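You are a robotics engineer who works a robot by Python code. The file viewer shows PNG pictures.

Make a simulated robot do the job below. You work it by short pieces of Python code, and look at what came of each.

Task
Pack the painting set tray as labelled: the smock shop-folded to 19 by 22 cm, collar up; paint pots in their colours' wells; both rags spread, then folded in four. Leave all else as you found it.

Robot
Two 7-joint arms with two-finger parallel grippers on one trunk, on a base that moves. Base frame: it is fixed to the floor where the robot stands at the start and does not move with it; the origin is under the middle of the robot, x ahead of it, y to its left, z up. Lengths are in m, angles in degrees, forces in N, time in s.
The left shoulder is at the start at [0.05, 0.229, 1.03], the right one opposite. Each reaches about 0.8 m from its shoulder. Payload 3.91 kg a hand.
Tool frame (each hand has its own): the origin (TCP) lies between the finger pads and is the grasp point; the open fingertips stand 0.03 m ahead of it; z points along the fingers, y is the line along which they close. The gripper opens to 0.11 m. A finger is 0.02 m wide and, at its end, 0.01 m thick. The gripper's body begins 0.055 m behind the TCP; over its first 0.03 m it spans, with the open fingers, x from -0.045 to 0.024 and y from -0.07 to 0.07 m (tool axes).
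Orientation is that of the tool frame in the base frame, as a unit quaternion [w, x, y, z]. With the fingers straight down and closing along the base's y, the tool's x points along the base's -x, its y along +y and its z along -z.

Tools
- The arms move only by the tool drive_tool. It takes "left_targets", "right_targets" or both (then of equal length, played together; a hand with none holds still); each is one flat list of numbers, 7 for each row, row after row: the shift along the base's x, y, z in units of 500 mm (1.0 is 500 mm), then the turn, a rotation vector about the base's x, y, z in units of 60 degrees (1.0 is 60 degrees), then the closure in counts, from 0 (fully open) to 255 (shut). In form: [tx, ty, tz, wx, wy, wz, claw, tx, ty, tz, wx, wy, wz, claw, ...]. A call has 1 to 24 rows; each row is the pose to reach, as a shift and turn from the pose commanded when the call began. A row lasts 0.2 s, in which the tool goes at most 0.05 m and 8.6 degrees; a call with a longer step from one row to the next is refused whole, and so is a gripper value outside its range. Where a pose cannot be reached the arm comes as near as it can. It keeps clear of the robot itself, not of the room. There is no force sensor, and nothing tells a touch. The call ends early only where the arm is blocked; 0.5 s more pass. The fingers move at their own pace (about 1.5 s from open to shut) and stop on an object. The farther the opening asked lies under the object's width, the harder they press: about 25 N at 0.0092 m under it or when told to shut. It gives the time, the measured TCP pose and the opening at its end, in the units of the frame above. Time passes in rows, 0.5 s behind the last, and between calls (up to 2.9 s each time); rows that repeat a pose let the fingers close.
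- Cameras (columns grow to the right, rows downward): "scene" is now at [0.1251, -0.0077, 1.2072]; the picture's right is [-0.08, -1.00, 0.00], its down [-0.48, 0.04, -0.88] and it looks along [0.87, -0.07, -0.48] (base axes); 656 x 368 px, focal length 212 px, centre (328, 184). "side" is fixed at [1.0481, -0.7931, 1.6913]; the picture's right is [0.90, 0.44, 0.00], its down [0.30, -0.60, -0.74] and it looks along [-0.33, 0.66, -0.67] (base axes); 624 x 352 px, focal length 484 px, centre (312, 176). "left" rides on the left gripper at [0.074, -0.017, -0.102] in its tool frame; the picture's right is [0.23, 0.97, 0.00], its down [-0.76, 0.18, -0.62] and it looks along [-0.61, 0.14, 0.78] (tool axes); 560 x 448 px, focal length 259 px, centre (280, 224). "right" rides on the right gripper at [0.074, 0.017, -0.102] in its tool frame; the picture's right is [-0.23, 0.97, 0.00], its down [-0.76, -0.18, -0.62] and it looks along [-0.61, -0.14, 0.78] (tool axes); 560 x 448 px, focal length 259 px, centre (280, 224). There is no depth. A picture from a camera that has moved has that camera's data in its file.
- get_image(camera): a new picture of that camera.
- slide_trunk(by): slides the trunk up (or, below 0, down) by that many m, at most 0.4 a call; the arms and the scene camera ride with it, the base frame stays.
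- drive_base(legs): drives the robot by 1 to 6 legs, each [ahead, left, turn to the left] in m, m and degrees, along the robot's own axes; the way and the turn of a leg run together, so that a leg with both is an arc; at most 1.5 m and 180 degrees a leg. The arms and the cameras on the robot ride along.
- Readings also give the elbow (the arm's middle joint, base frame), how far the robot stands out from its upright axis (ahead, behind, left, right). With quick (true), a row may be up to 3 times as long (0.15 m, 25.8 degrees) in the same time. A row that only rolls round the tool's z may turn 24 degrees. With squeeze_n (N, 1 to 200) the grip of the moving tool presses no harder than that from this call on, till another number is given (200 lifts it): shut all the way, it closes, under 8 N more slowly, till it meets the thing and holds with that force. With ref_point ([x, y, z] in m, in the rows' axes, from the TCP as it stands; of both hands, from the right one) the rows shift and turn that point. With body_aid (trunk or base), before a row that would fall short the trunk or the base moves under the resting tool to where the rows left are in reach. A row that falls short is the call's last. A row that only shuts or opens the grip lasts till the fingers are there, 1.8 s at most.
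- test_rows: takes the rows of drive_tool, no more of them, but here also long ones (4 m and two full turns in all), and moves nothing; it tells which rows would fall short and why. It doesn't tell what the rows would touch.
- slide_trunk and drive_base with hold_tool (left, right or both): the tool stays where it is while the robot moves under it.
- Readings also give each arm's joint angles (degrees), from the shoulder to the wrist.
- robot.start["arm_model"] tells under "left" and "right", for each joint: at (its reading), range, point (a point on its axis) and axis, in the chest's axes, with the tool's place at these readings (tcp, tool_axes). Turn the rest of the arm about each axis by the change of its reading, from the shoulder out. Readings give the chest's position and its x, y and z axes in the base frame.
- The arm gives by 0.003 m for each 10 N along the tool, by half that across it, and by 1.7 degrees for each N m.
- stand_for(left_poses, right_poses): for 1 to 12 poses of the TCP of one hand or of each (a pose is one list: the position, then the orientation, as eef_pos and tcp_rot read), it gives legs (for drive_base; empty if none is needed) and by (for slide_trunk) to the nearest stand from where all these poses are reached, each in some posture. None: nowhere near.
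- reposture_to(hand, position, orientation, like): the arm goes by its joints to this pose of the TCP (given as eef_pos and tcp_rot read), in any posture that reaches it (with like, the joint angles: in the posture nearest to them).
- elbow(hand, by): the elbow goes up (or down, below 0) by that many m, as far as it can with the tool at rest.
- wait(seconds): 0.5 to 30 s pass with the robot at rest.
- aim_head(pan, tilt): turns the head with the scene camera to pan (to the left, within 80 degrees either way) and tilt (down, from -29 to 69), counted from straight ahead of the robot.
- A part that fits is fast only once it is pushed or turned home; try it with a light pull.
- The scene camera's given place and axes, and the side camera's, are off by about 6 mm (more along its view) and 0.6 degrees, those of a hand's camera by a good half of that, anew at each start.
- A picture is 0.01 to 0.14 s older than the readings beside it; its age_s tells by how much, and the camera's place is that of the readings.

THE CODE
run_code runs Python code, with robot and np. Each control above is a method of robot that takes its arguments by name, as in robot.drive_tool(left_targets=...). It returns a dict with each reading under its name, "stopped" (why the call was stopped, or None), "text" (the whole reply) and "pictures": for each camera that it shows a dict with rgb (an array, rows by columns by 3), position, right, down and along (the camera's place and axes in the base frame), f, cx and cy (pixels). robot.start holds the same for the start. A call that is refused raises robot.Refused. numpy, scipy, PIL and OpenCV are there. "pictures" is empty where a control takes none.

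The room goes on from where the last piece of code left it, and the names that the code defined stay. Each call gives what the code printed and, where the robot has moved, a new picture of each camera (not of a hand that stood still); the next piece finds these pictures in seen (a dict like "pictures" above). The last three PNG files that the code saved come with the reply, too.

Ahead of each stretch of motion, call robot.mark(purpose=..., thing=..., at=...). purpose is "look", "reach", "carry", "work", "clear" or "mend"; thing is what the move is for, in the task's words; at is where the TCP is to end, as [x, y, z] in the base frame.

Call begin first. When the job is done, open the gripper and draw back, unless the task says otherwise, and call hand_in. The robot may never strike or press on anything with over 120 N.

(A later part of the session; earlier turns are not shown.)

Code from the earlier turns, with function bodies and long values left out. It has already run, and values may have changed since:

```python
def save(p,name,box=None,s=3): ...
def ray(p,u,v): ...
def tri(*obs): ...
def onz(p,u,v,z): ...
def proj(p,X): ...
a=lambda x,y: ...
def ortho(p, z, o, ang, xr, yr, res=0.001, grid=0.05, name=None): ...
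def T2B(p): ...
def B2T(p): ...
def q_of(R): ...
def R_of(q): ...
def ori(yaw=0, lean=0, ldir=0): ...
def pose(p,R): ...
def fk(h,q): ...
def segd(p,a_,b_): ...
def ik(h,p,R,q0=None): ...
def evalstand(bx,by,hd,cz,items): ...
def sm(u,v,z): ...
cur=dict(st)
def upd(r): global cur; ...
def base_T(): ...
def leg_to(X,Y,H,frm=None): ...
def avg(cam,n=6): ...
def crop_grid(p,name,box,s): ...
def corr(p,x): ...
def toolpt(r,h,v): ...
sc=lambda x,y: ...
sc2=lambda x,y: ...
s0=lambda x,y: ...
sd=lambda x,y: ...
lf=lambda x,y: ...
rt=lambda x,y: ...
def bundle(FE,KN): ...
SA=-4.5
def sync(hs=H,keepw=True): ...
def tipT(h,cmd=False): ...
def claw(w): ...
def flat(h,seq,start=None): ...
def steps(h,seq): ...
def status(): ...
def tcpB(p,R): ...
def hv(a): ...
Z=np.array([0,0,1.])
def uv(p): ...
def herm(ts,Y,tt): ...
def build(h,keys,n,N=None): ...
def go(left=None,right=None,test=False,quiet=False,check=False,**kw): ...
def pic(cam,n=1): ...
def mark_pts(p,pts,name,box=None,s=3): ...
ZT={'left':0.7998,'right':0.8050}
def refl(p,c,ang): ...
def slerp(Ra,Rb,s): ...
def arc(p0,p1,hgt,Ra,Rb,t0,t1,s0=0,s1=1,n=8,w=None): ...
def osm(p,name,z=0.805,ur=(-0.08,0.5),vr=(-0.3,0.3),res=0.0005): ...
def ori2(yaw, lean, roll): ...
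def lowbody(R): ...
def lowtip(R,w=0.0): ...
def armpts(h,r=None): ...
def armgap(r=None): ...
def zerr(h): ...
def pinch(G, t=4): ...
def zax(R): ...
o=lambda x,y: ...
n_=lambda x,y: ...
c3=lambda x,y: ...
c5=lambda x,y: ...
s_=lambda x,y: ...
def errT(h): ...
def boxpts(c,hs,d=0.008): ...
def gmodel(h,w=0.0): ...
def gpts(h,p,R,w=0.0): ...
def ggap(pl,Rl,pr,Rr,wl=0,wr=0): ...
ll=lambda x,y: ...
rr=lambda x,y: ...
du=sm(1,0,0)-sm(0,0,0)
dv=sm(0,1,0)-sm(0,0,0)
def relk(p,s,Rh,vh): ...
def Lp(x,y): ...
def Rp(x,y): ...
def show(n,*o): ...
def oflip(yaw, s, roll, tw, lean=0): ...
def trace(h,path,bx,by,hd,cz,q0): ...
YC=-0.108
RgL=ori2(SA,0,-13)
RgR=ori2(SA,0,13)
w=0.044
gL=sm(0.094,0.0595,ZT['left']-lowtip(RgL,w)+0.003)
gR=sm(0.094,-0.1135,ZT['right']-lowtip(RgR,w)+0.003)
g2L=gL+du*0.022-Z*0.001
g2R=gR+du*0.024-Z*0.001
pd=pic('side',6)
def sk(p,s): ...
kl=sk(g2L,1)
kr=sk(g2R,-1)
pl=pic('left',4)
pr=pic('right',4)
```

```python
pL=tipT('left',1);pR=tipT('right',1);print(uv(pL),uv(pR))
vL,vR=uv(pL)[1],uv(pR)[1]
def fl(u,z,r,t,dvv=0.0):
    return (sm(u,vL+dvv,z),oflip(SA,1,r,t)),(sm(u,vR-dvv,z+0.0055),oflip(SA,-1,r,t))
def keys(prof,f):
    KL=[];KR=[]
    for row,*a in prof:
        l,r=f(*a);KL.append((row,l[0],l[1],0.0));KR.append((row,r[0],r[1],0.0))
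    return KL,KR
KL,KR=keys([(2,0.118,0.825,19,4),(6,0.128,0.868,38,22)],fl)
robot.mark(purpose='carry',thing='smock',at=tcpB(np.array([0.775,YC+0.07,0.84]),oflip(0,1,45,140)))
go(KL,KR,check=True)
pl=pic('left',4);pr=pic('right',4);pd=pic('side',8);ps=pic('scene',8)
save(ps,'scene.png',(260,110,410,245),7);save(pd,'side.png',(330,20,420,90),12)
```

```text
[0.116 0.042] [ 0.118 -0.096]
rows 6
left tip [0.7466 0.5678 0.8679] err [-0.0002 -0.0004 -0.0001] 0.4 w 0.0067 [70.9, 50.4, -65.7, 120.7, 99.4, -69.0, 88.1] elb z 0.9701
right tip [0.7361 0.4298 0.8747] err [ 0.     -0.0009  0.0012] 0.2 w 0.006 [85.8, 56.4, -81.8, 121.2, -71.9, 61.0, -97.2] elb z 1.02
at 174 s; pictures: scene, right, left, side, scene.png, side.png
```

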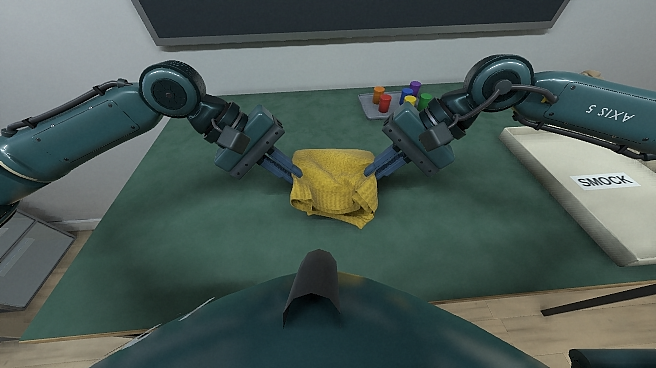

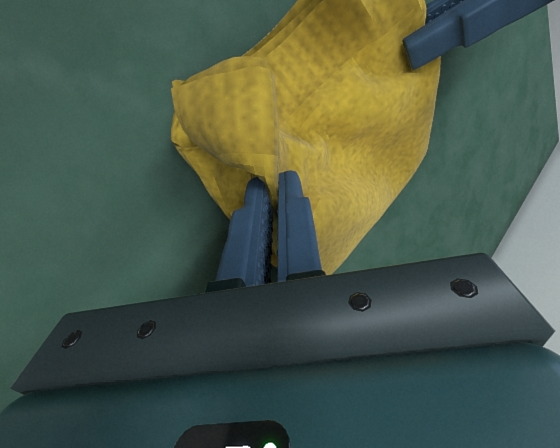

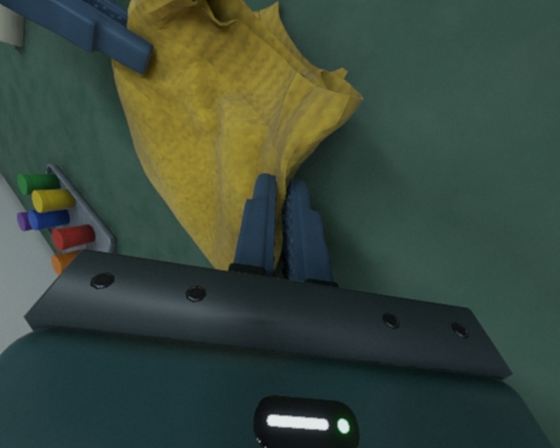

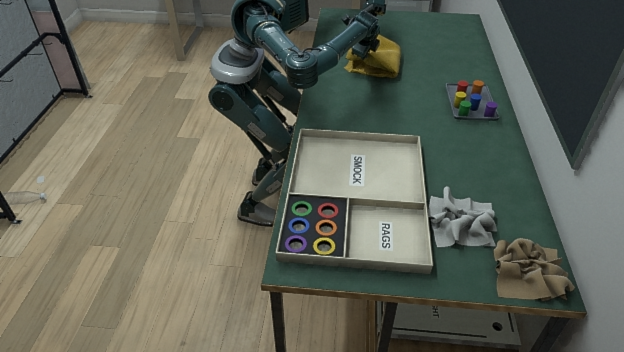

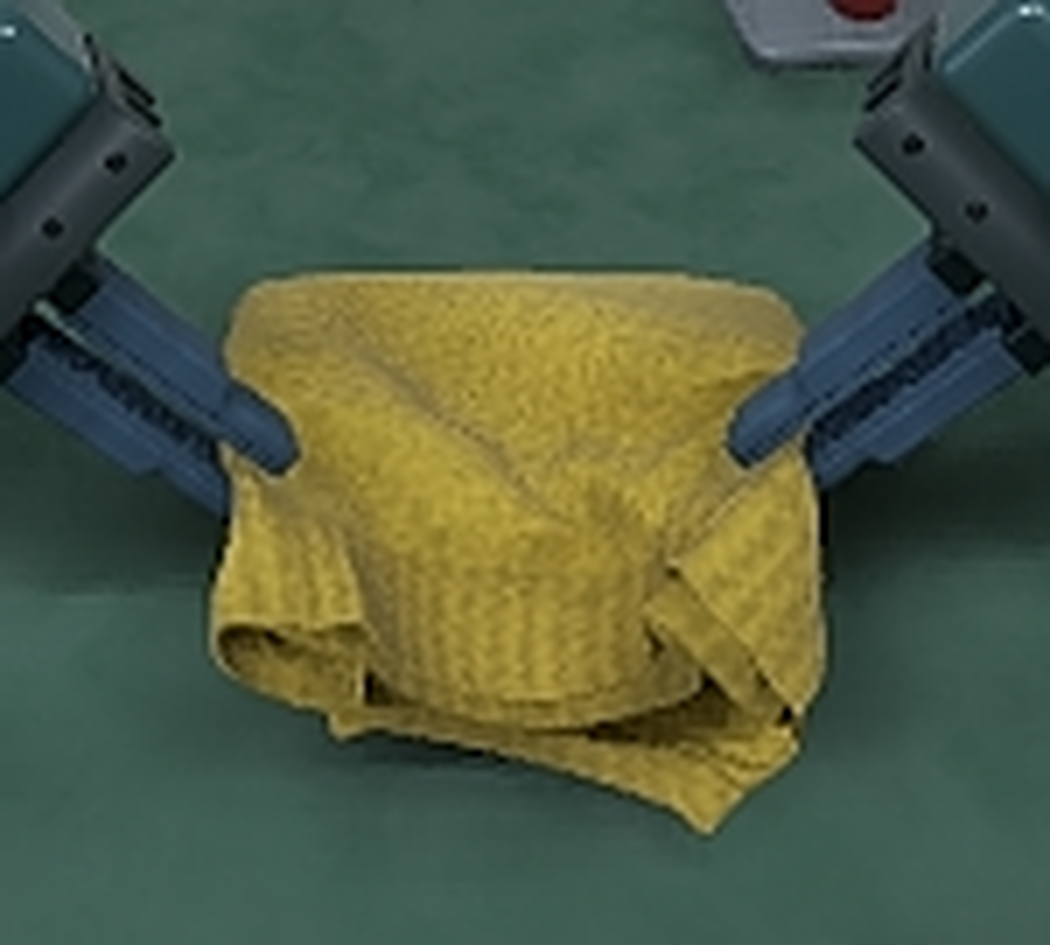

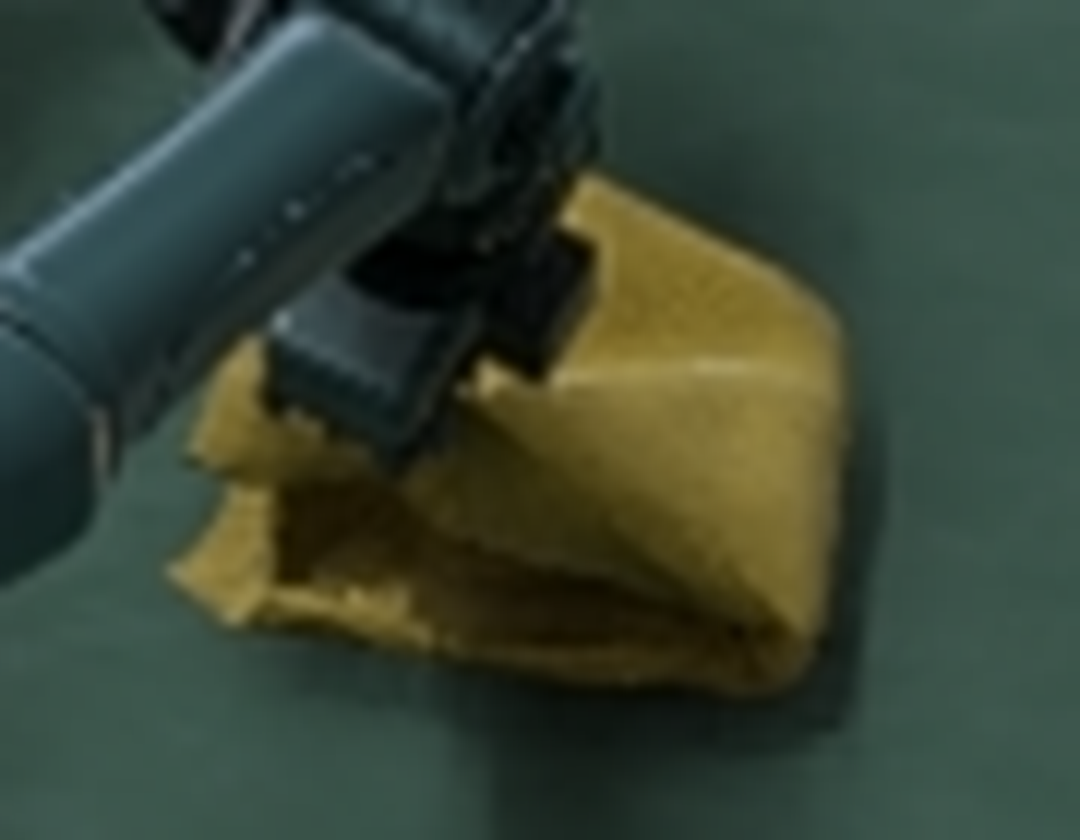

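```python
Rr5=ori2(SA,0,6)
inn=-0.084
def rpose(gap,roll,h_in,vin=inn,u=0.114):
    # pose whose inner pad edge is at (u,vin), h_in above the table
    R=ori2(SA,0,roll);a=np.radians(roll)
    return sm(u,vin-gap/2*np.cos(a),ZT['right']+h_in-gap/2*np.sin(a)),R
p1,R1=rpose(0.007,10,0.016,u=0.117);p2,R2=rpose(0.058,4,0.014)
robot.mark(purpose='mend',thing='smock',at=tcpB(p2,R2))
go([(5,sm(0.117,vL,0.818),oflip(SA,1,17,2),0.0)],[(5,p1,R1,0.0),(6,p1,R1,0.007),(10,p2,R2,0.058)],check=True)
pr=pic('right',4);pd=pic('side',8)
save(pr,'right.png',(140,20,460,300),3);osm(pr,'or.png',z=0.808,ur=(0.0,0.25),vr=(-0.19,0.0),res=0.00025);save(pd,'side.png',(330,20,420,90),12)
```

```text
rows 12
left tip [0.7361 0.5691 0.8182] err [0.0002 0.0001 0.0002] 0.4 w 0.0063 [77.0, 39.3, -75.7, 120.0, 87.5, -83.5, 81.2] elb z 0.9781
right tip [0.7202 0.4143 0.8176] err [-0.0007 -0.0005  0.0006] 0.1 w 0.0583 [95.3, 38.0, -94.4, 120.0, -86.5, 83.0, -98.2] elb z 1.0521
at 176 s; pictures: scene, right, left, side, right.png, or.png, side.png
```

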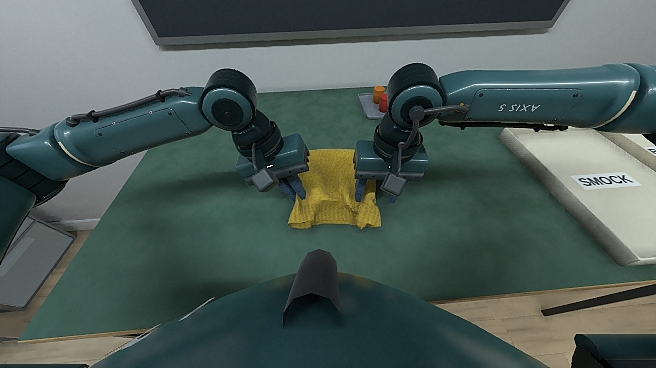

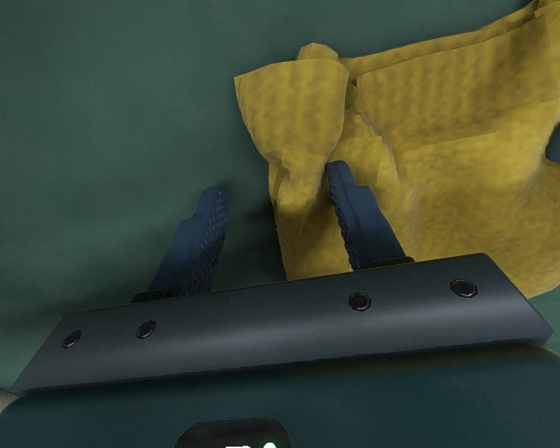

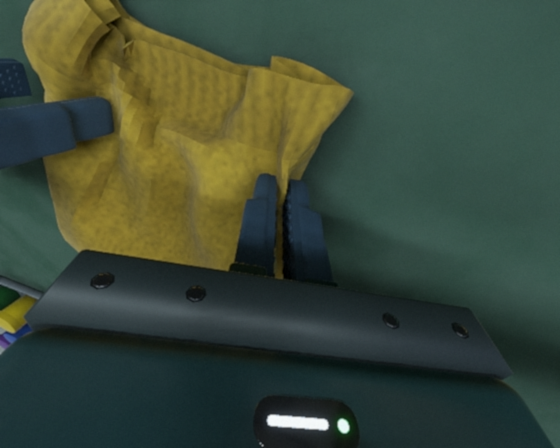

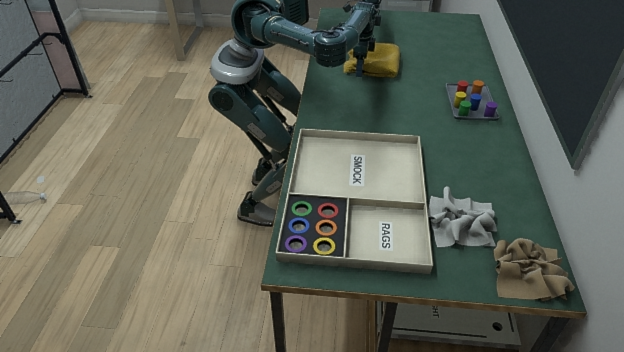

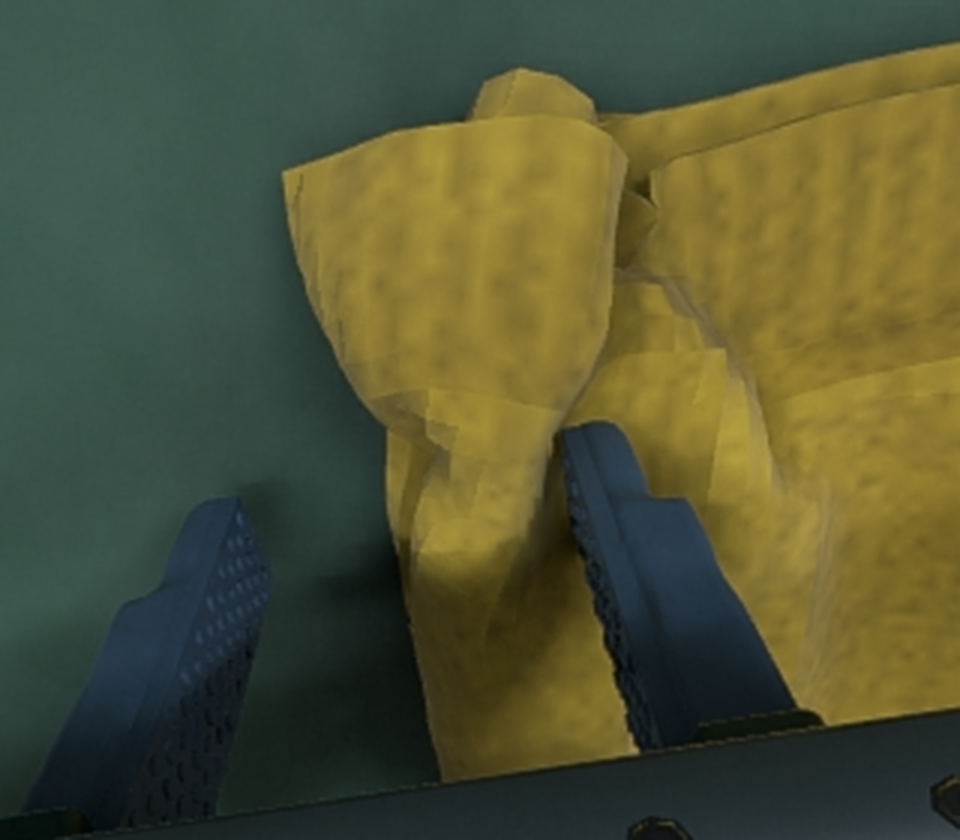

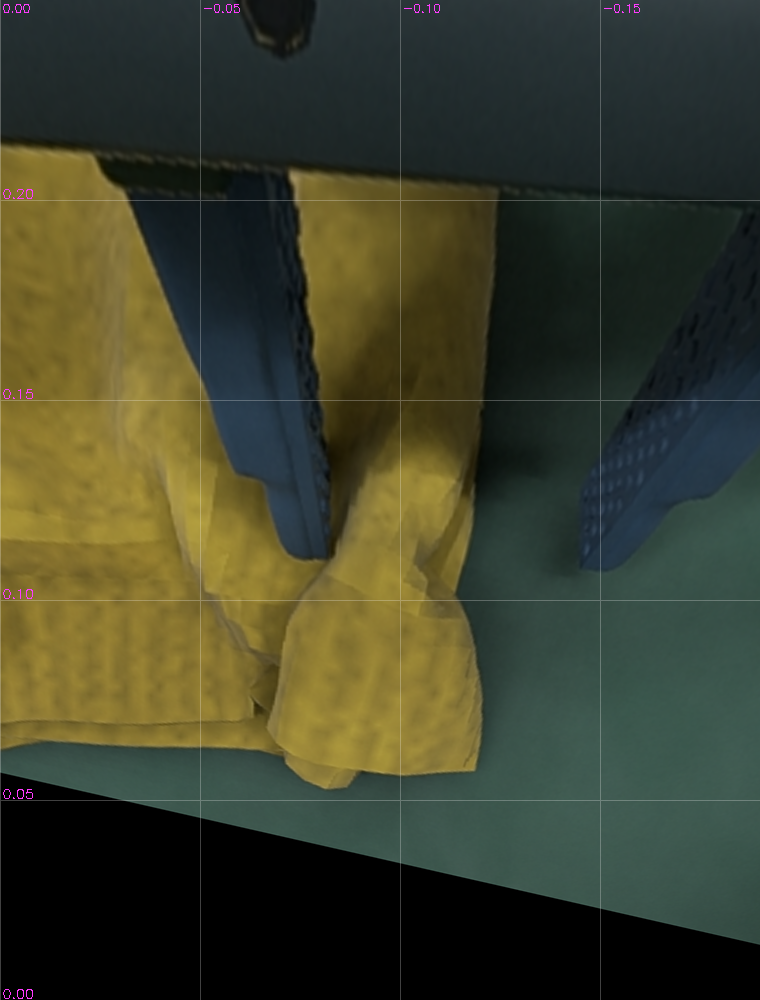

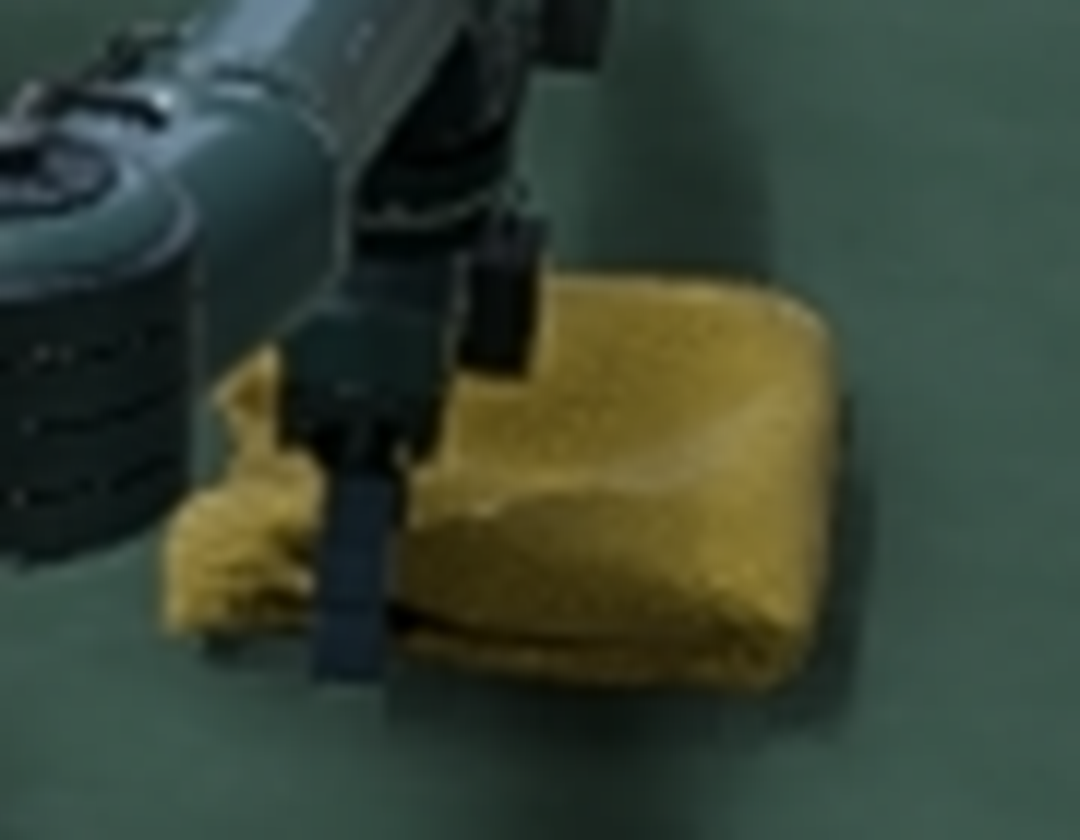

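```python
def rpose2(gap,roll,press,vin=inn,u=0.119):
    R=ori2(SA,0,roll);a=np.radians(roll)
    return sm(u,vin-gap/2*np.cos(a),ZT['right']-press+(gap/2+0.007)*np.sin(a)),R
ks=[(2,*rpose2(0.050,10,0.002),0.050),(4,*rpose2(0.038,13,0.003),0.038),(6,*rpose2(0.027,17,0.003),0.027)]
robot.mark(purpose='mend',thing='smock',at=tcpB(*rpose2(0.01,27,0.002)))
go(None,ks)
wv=cur['right_grip_width'];Rm=R_of(cur['right_tcp_rot']);print('outer low z',tipT('right')[2]+Rm.apply([0,-(wv/2+0.007),0])[2],tipT('right')[2]+Rm.apply([0,(wv/2+0.007),0])[2])
pr=pic('right',4);save(pr,'right.png',(190,80,370,260),5)
```

```text
rows 6
left tip [0.7359 0.569  0.8182] err [-0.     -0.0001  0.0002] 0.4 w 0.0063 [76.9, 39.3, -75.8, 120.0, 87.3, -83.3, 81.2] elb z 0.979
right tip [0.7264 0.4297 0.8095] err [-0.0007 -0.0007  0.0015] 0.3 w 0.0267 [90.3, 44.2, -92.5, 121.0, -87.1, 71.5, -103.9] elb z 1.0309
outer low z 0.803596795259934 0.8153673964609373
at 178 s; pictures: scene, right, side, right.png
```

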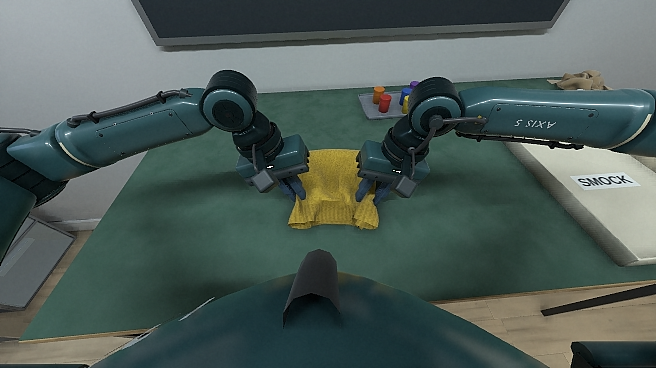

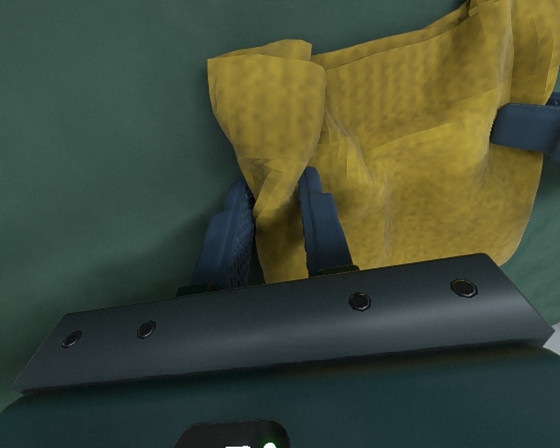

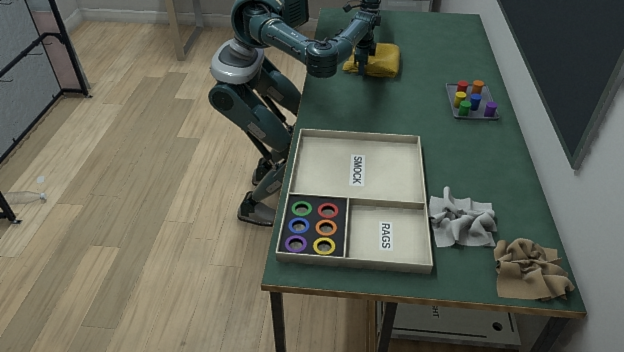

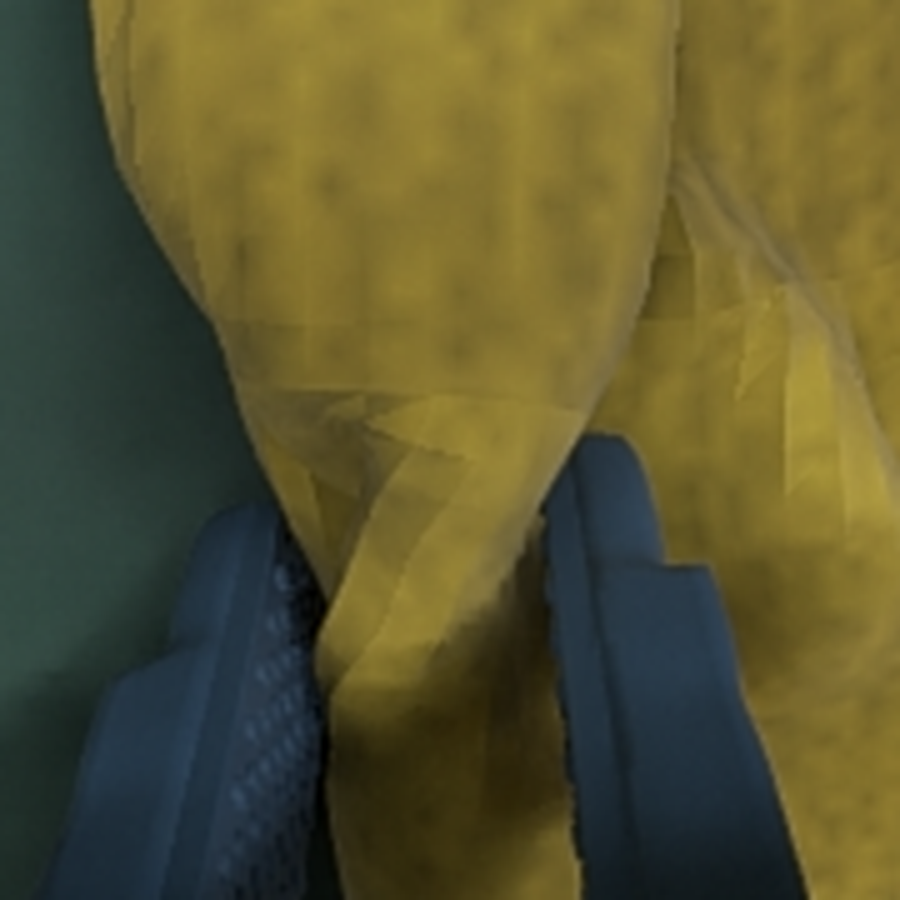

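```python
ks=[(2,*rpose2(0.019,21,0.004),0.019),(4,*rpose2(0.012,26,0.0035),0.008),(5,*rpose2(0.011,27,0.003),0.0),(6,None,None,0.0)]
go(None,ks)
wv=cur['right_grip_width'];Rm=R_of(cur['right_tcp_rot']);print('outer low z',tipT('right')[2]+Rm.apply([0,-(wv/2+0.007),0])[2],tipT('right')[2]+Rm.apply([0,(wv/2+0.007),0])[2])
pr=pic('right',4);save(pr,'right.png',(190,80,370,260),5)
```

```text
rows 6
left tip [0.7359 0.569  0.8182] err [-0.     -0.0001  0.0002] 0.2 w 0.0063 [76.9, 39.3, -75.8, 120.0, 87.3, -83.4, 81.2] elb z 0.9781
right tip [0.7274 0.4375 0.8106] err [-0.0004 -0.0011  0.0029] 0.4 w 0.0085 [85.5, 49.8, -89.9, 122.3, -85.7, 62.7, -109.5] elb z 1.014
outer low z 0.8054820779025842 0.8158011532784628
at 180 s; pictures: scene, right, side, right.png
```

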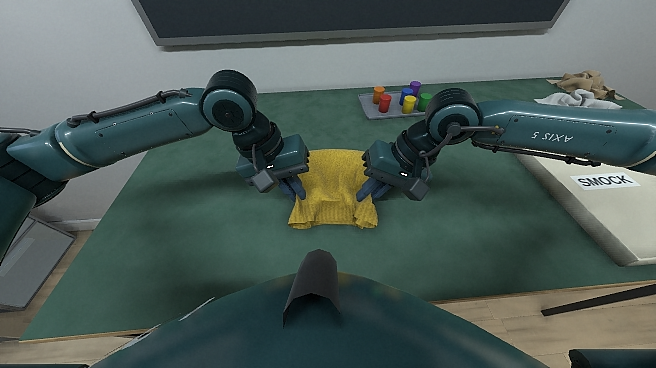

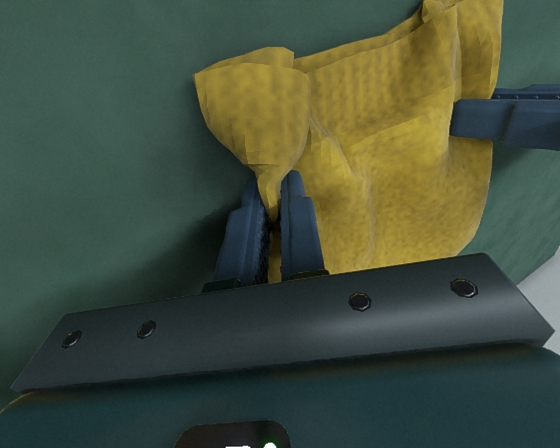

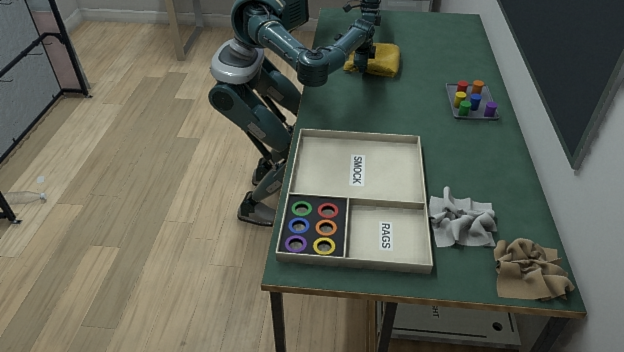

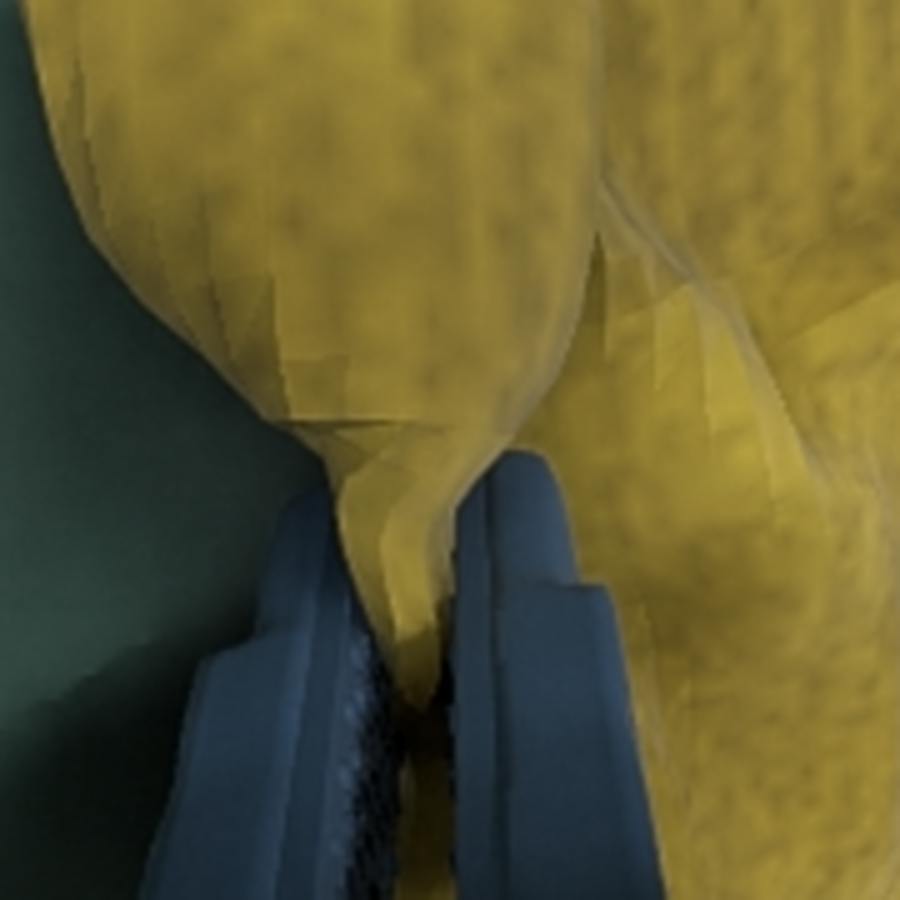

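```python
pR=tipT('right',1);vR=uv(pR)[1];print(vL,vR)
KL,KR=keys([(2,0.119,0.828,28,5),(6,0.128,0.868,42,24,0.001)],fl)
robot.mark(purpose='carry',thing='smock',at=tcpB(np.array([0.775,YC+0.07,0.84]),oflip(0,1,45,140)))
go(KL,KR,check=True)
pl=pic('left',4);pr=pic('right',4);pd=pic('side',8);ps=pic('scene',8)
save(ps,'scene.png',(260,110,410,245),7);save(pd,'side.png',(330,20,420,90),12)
```

```text
0.04199999999999983 -0.08890053588303594
rows 6
left tip [0.7469 0.5697 0.8676] err [-0.0001  0.0004 -0.0004] 0.1 w 0.0063 [69.2, 52.8, -65.3, 121.0, 101.9, -65.1, 86.4] elb z 0.966
right tip [0.7367 0.436  0.8738] err [ 0.0002 -0.0007  0.0003] 0.1 w 0.008 [84.5, 57.3, -82.0, 121.4, -70.4, 57.2, -97.3] elb z 1.0149
at 182 s; pictures: scene, right, left, side, scene.png, side.png
```

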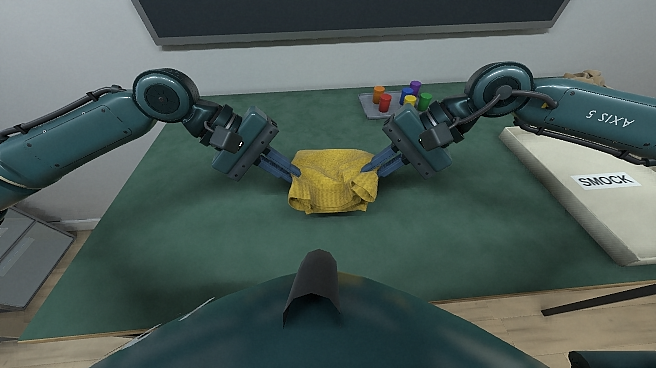

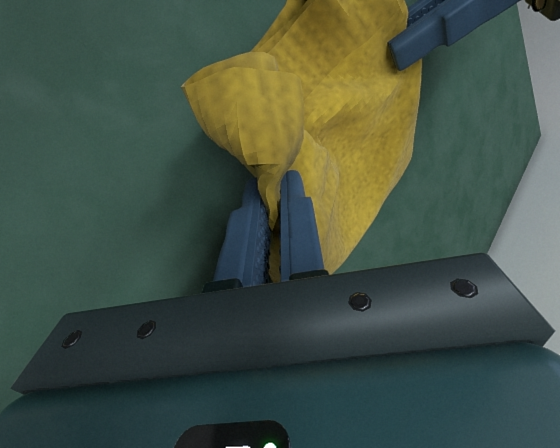

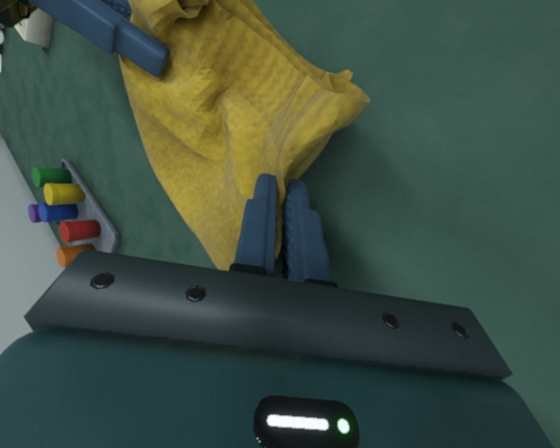

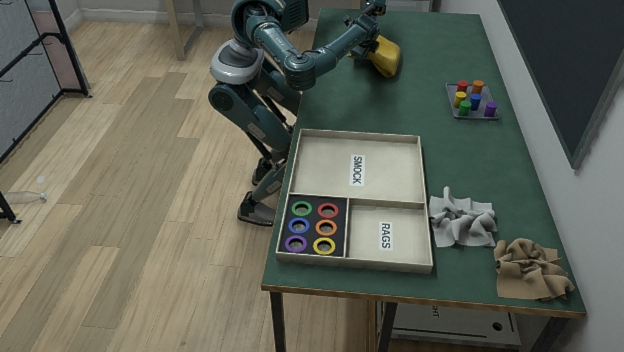

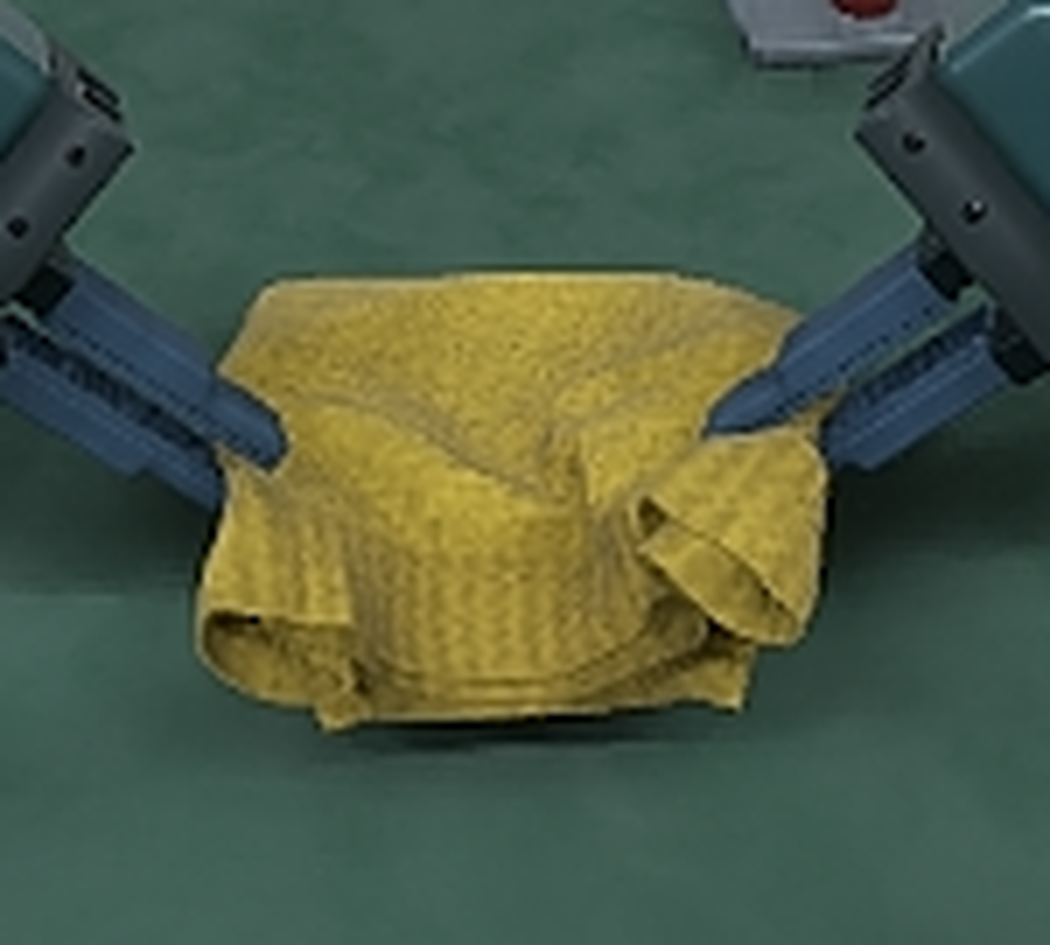

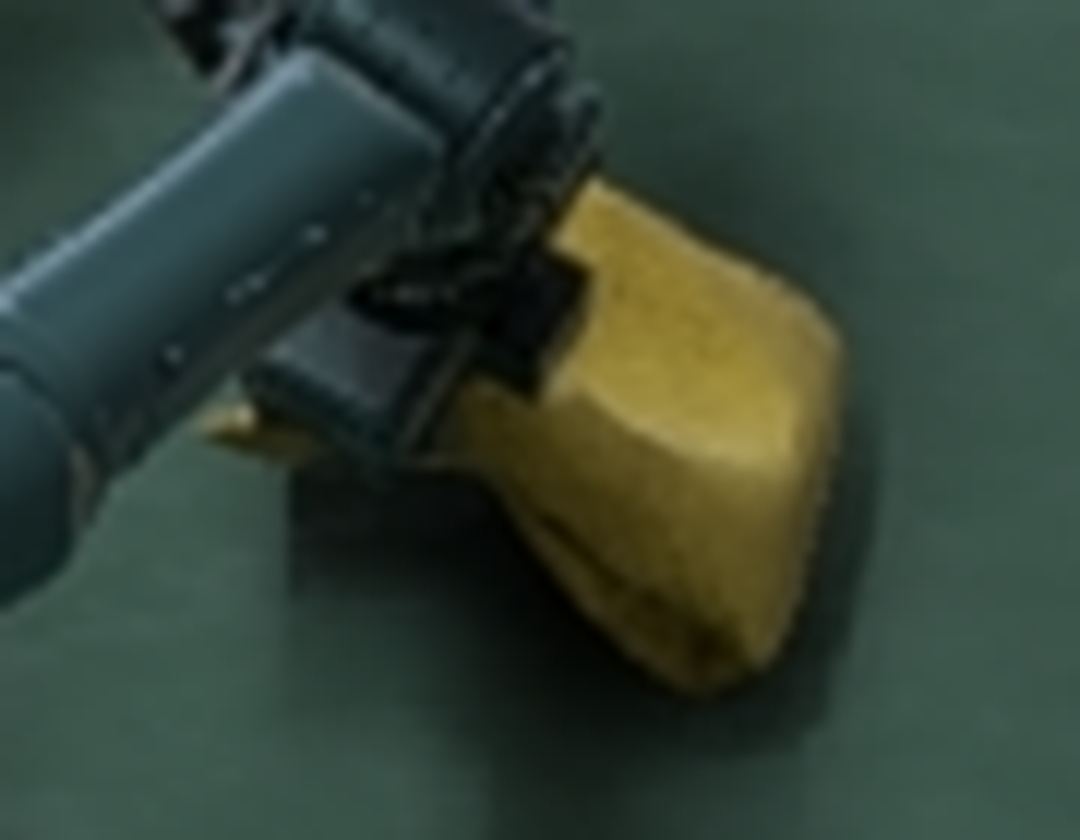

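```python
KL,KR=keys([(4,0.145,0.912,56,48,0.0015),(8,0.16,0.96,68,75,0.002),(12,0.155,1.005,75,98,0.002)],fl)
go(KL,KR,check=True)
pd=pic('side',8);ps=pic('scene',8)
save(ps,'scene.png',(240,30,430,200),5);save(pd,'side.png',(320,0,420,90),10)
```

```text
rows 12
left tip [0.7736 0.568  1.0047] err [-0.0002 -0.0001 -0.0004] 0.4 w 0.005 [67.9, 58.8, -56.8, 113.9, 137.8, -50.3, 136.4] elb z 0.9739
right tip [0.7631 0.4334 1.0114] err [-0.0003 -0.0003  0.0008] 0.2 w 0.008 [84.2, 63.8, -75.6, 113.8, -29.7, 46.7, -53.2] elb z 1.0189
at 186 s; pictures: scene, right, left, side, scene.png, side.png
```

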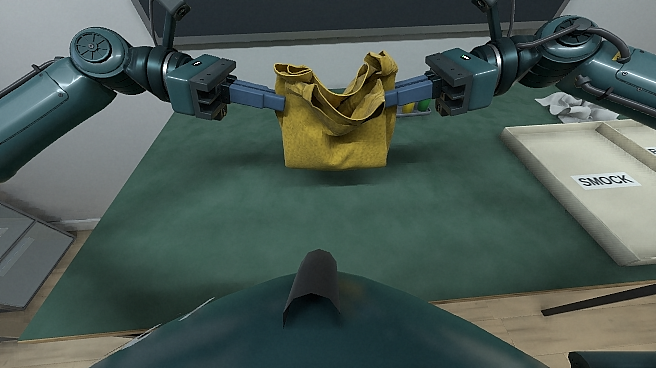

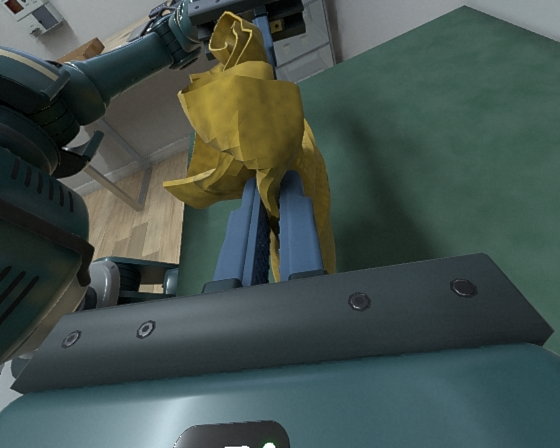

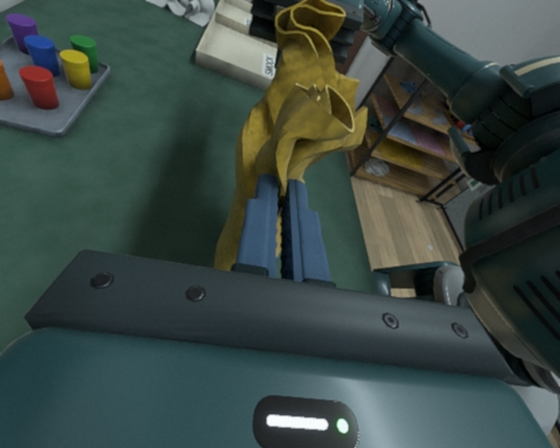

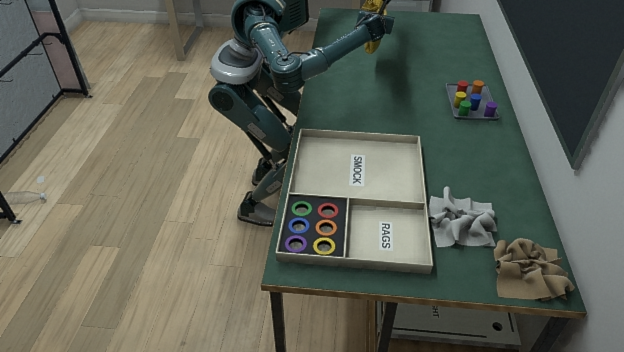

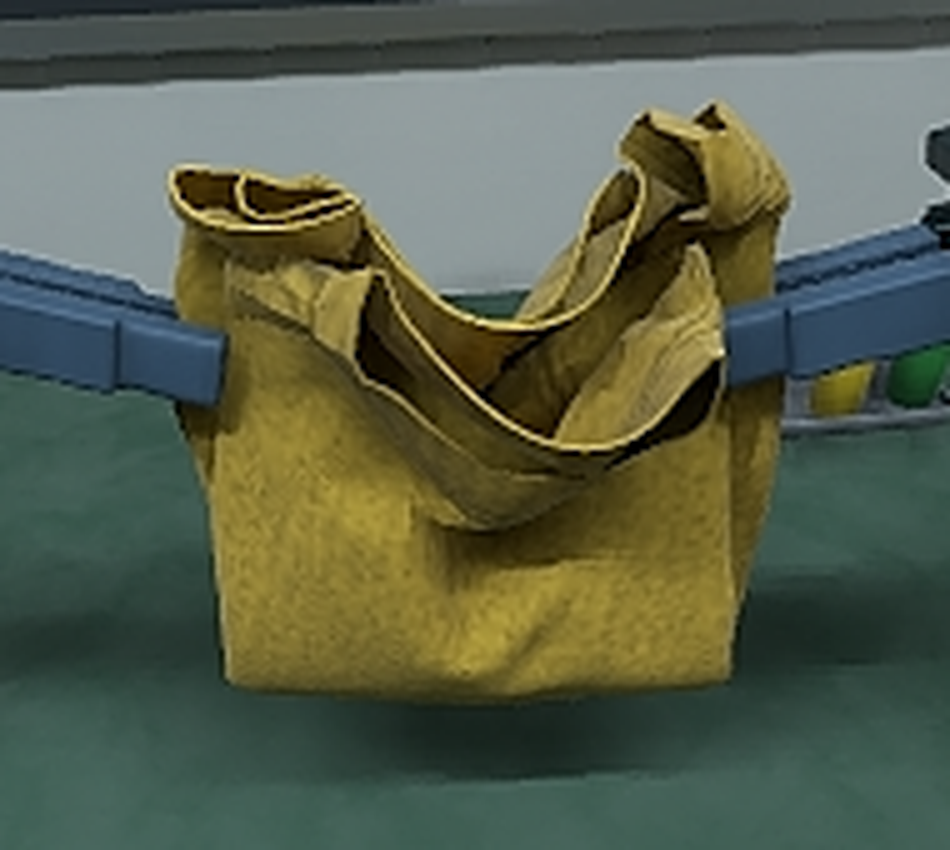

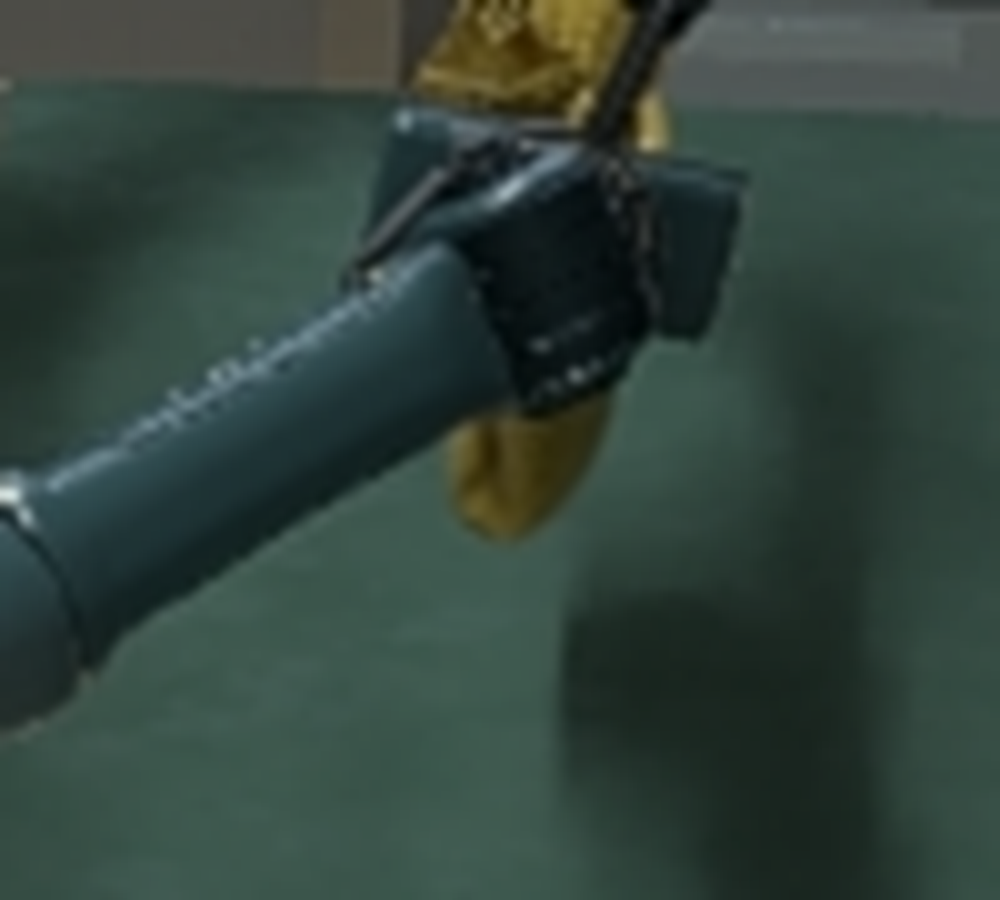

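```python
b=base_T();c=sm(0.155,-0.026,0)[:2]-b[:2];a=np.radians(b[2]);rel=np.array([np.cos(a)*c[0]+np.sin(a)*c[1],-np.sin(a)*c[0]+np.cos(a)*c[1]]);print(b,rel)
tgt=np.array([0.655,YC])-rel;print(tgt)
robot.mark(purpose='carry',thing='smock',at=tcpB(np.array([0.77,YC+0.07,0.84]),oflip(0,1,45,140)))
r=upd(robot.drive_base(legs=[leg_to(tgt[0],tgt[1],0)]));print(r['stopped']);sync();status();print(base_T())
pd=pic('side',8);ps=pic('scene',8)
save(ps,'scene.png',(200,30,480,260),4);save(pd,'side.png',(260,40,460,260),5)
```

```text
[ 0.3589  0.5399 -4.4   ] [ 0.4116 -0.01  ]
[ 0.2434 -0.098 ]
None
left tip [ 0.6544 -0.0369  1.0044] err [0. 0. 0.] 0.0 w 0.0047 [67.8, 58.8, -56.8, 113.9, 137.8, -50.3, 136.4] elb z 0.974
right tip [ 0.6543 -0.1721  1.0113] err [0. 0. 0.] 0.0 w 0.008 [84.2, 63.8, -75.6, 113.8, -29.8, 46.7, -53.3] elb z 1.019
[ 0.2435 -0.0981  0.3   ]
at 193 s; pictures: scene, right, left, side, scene.png, side.png
```

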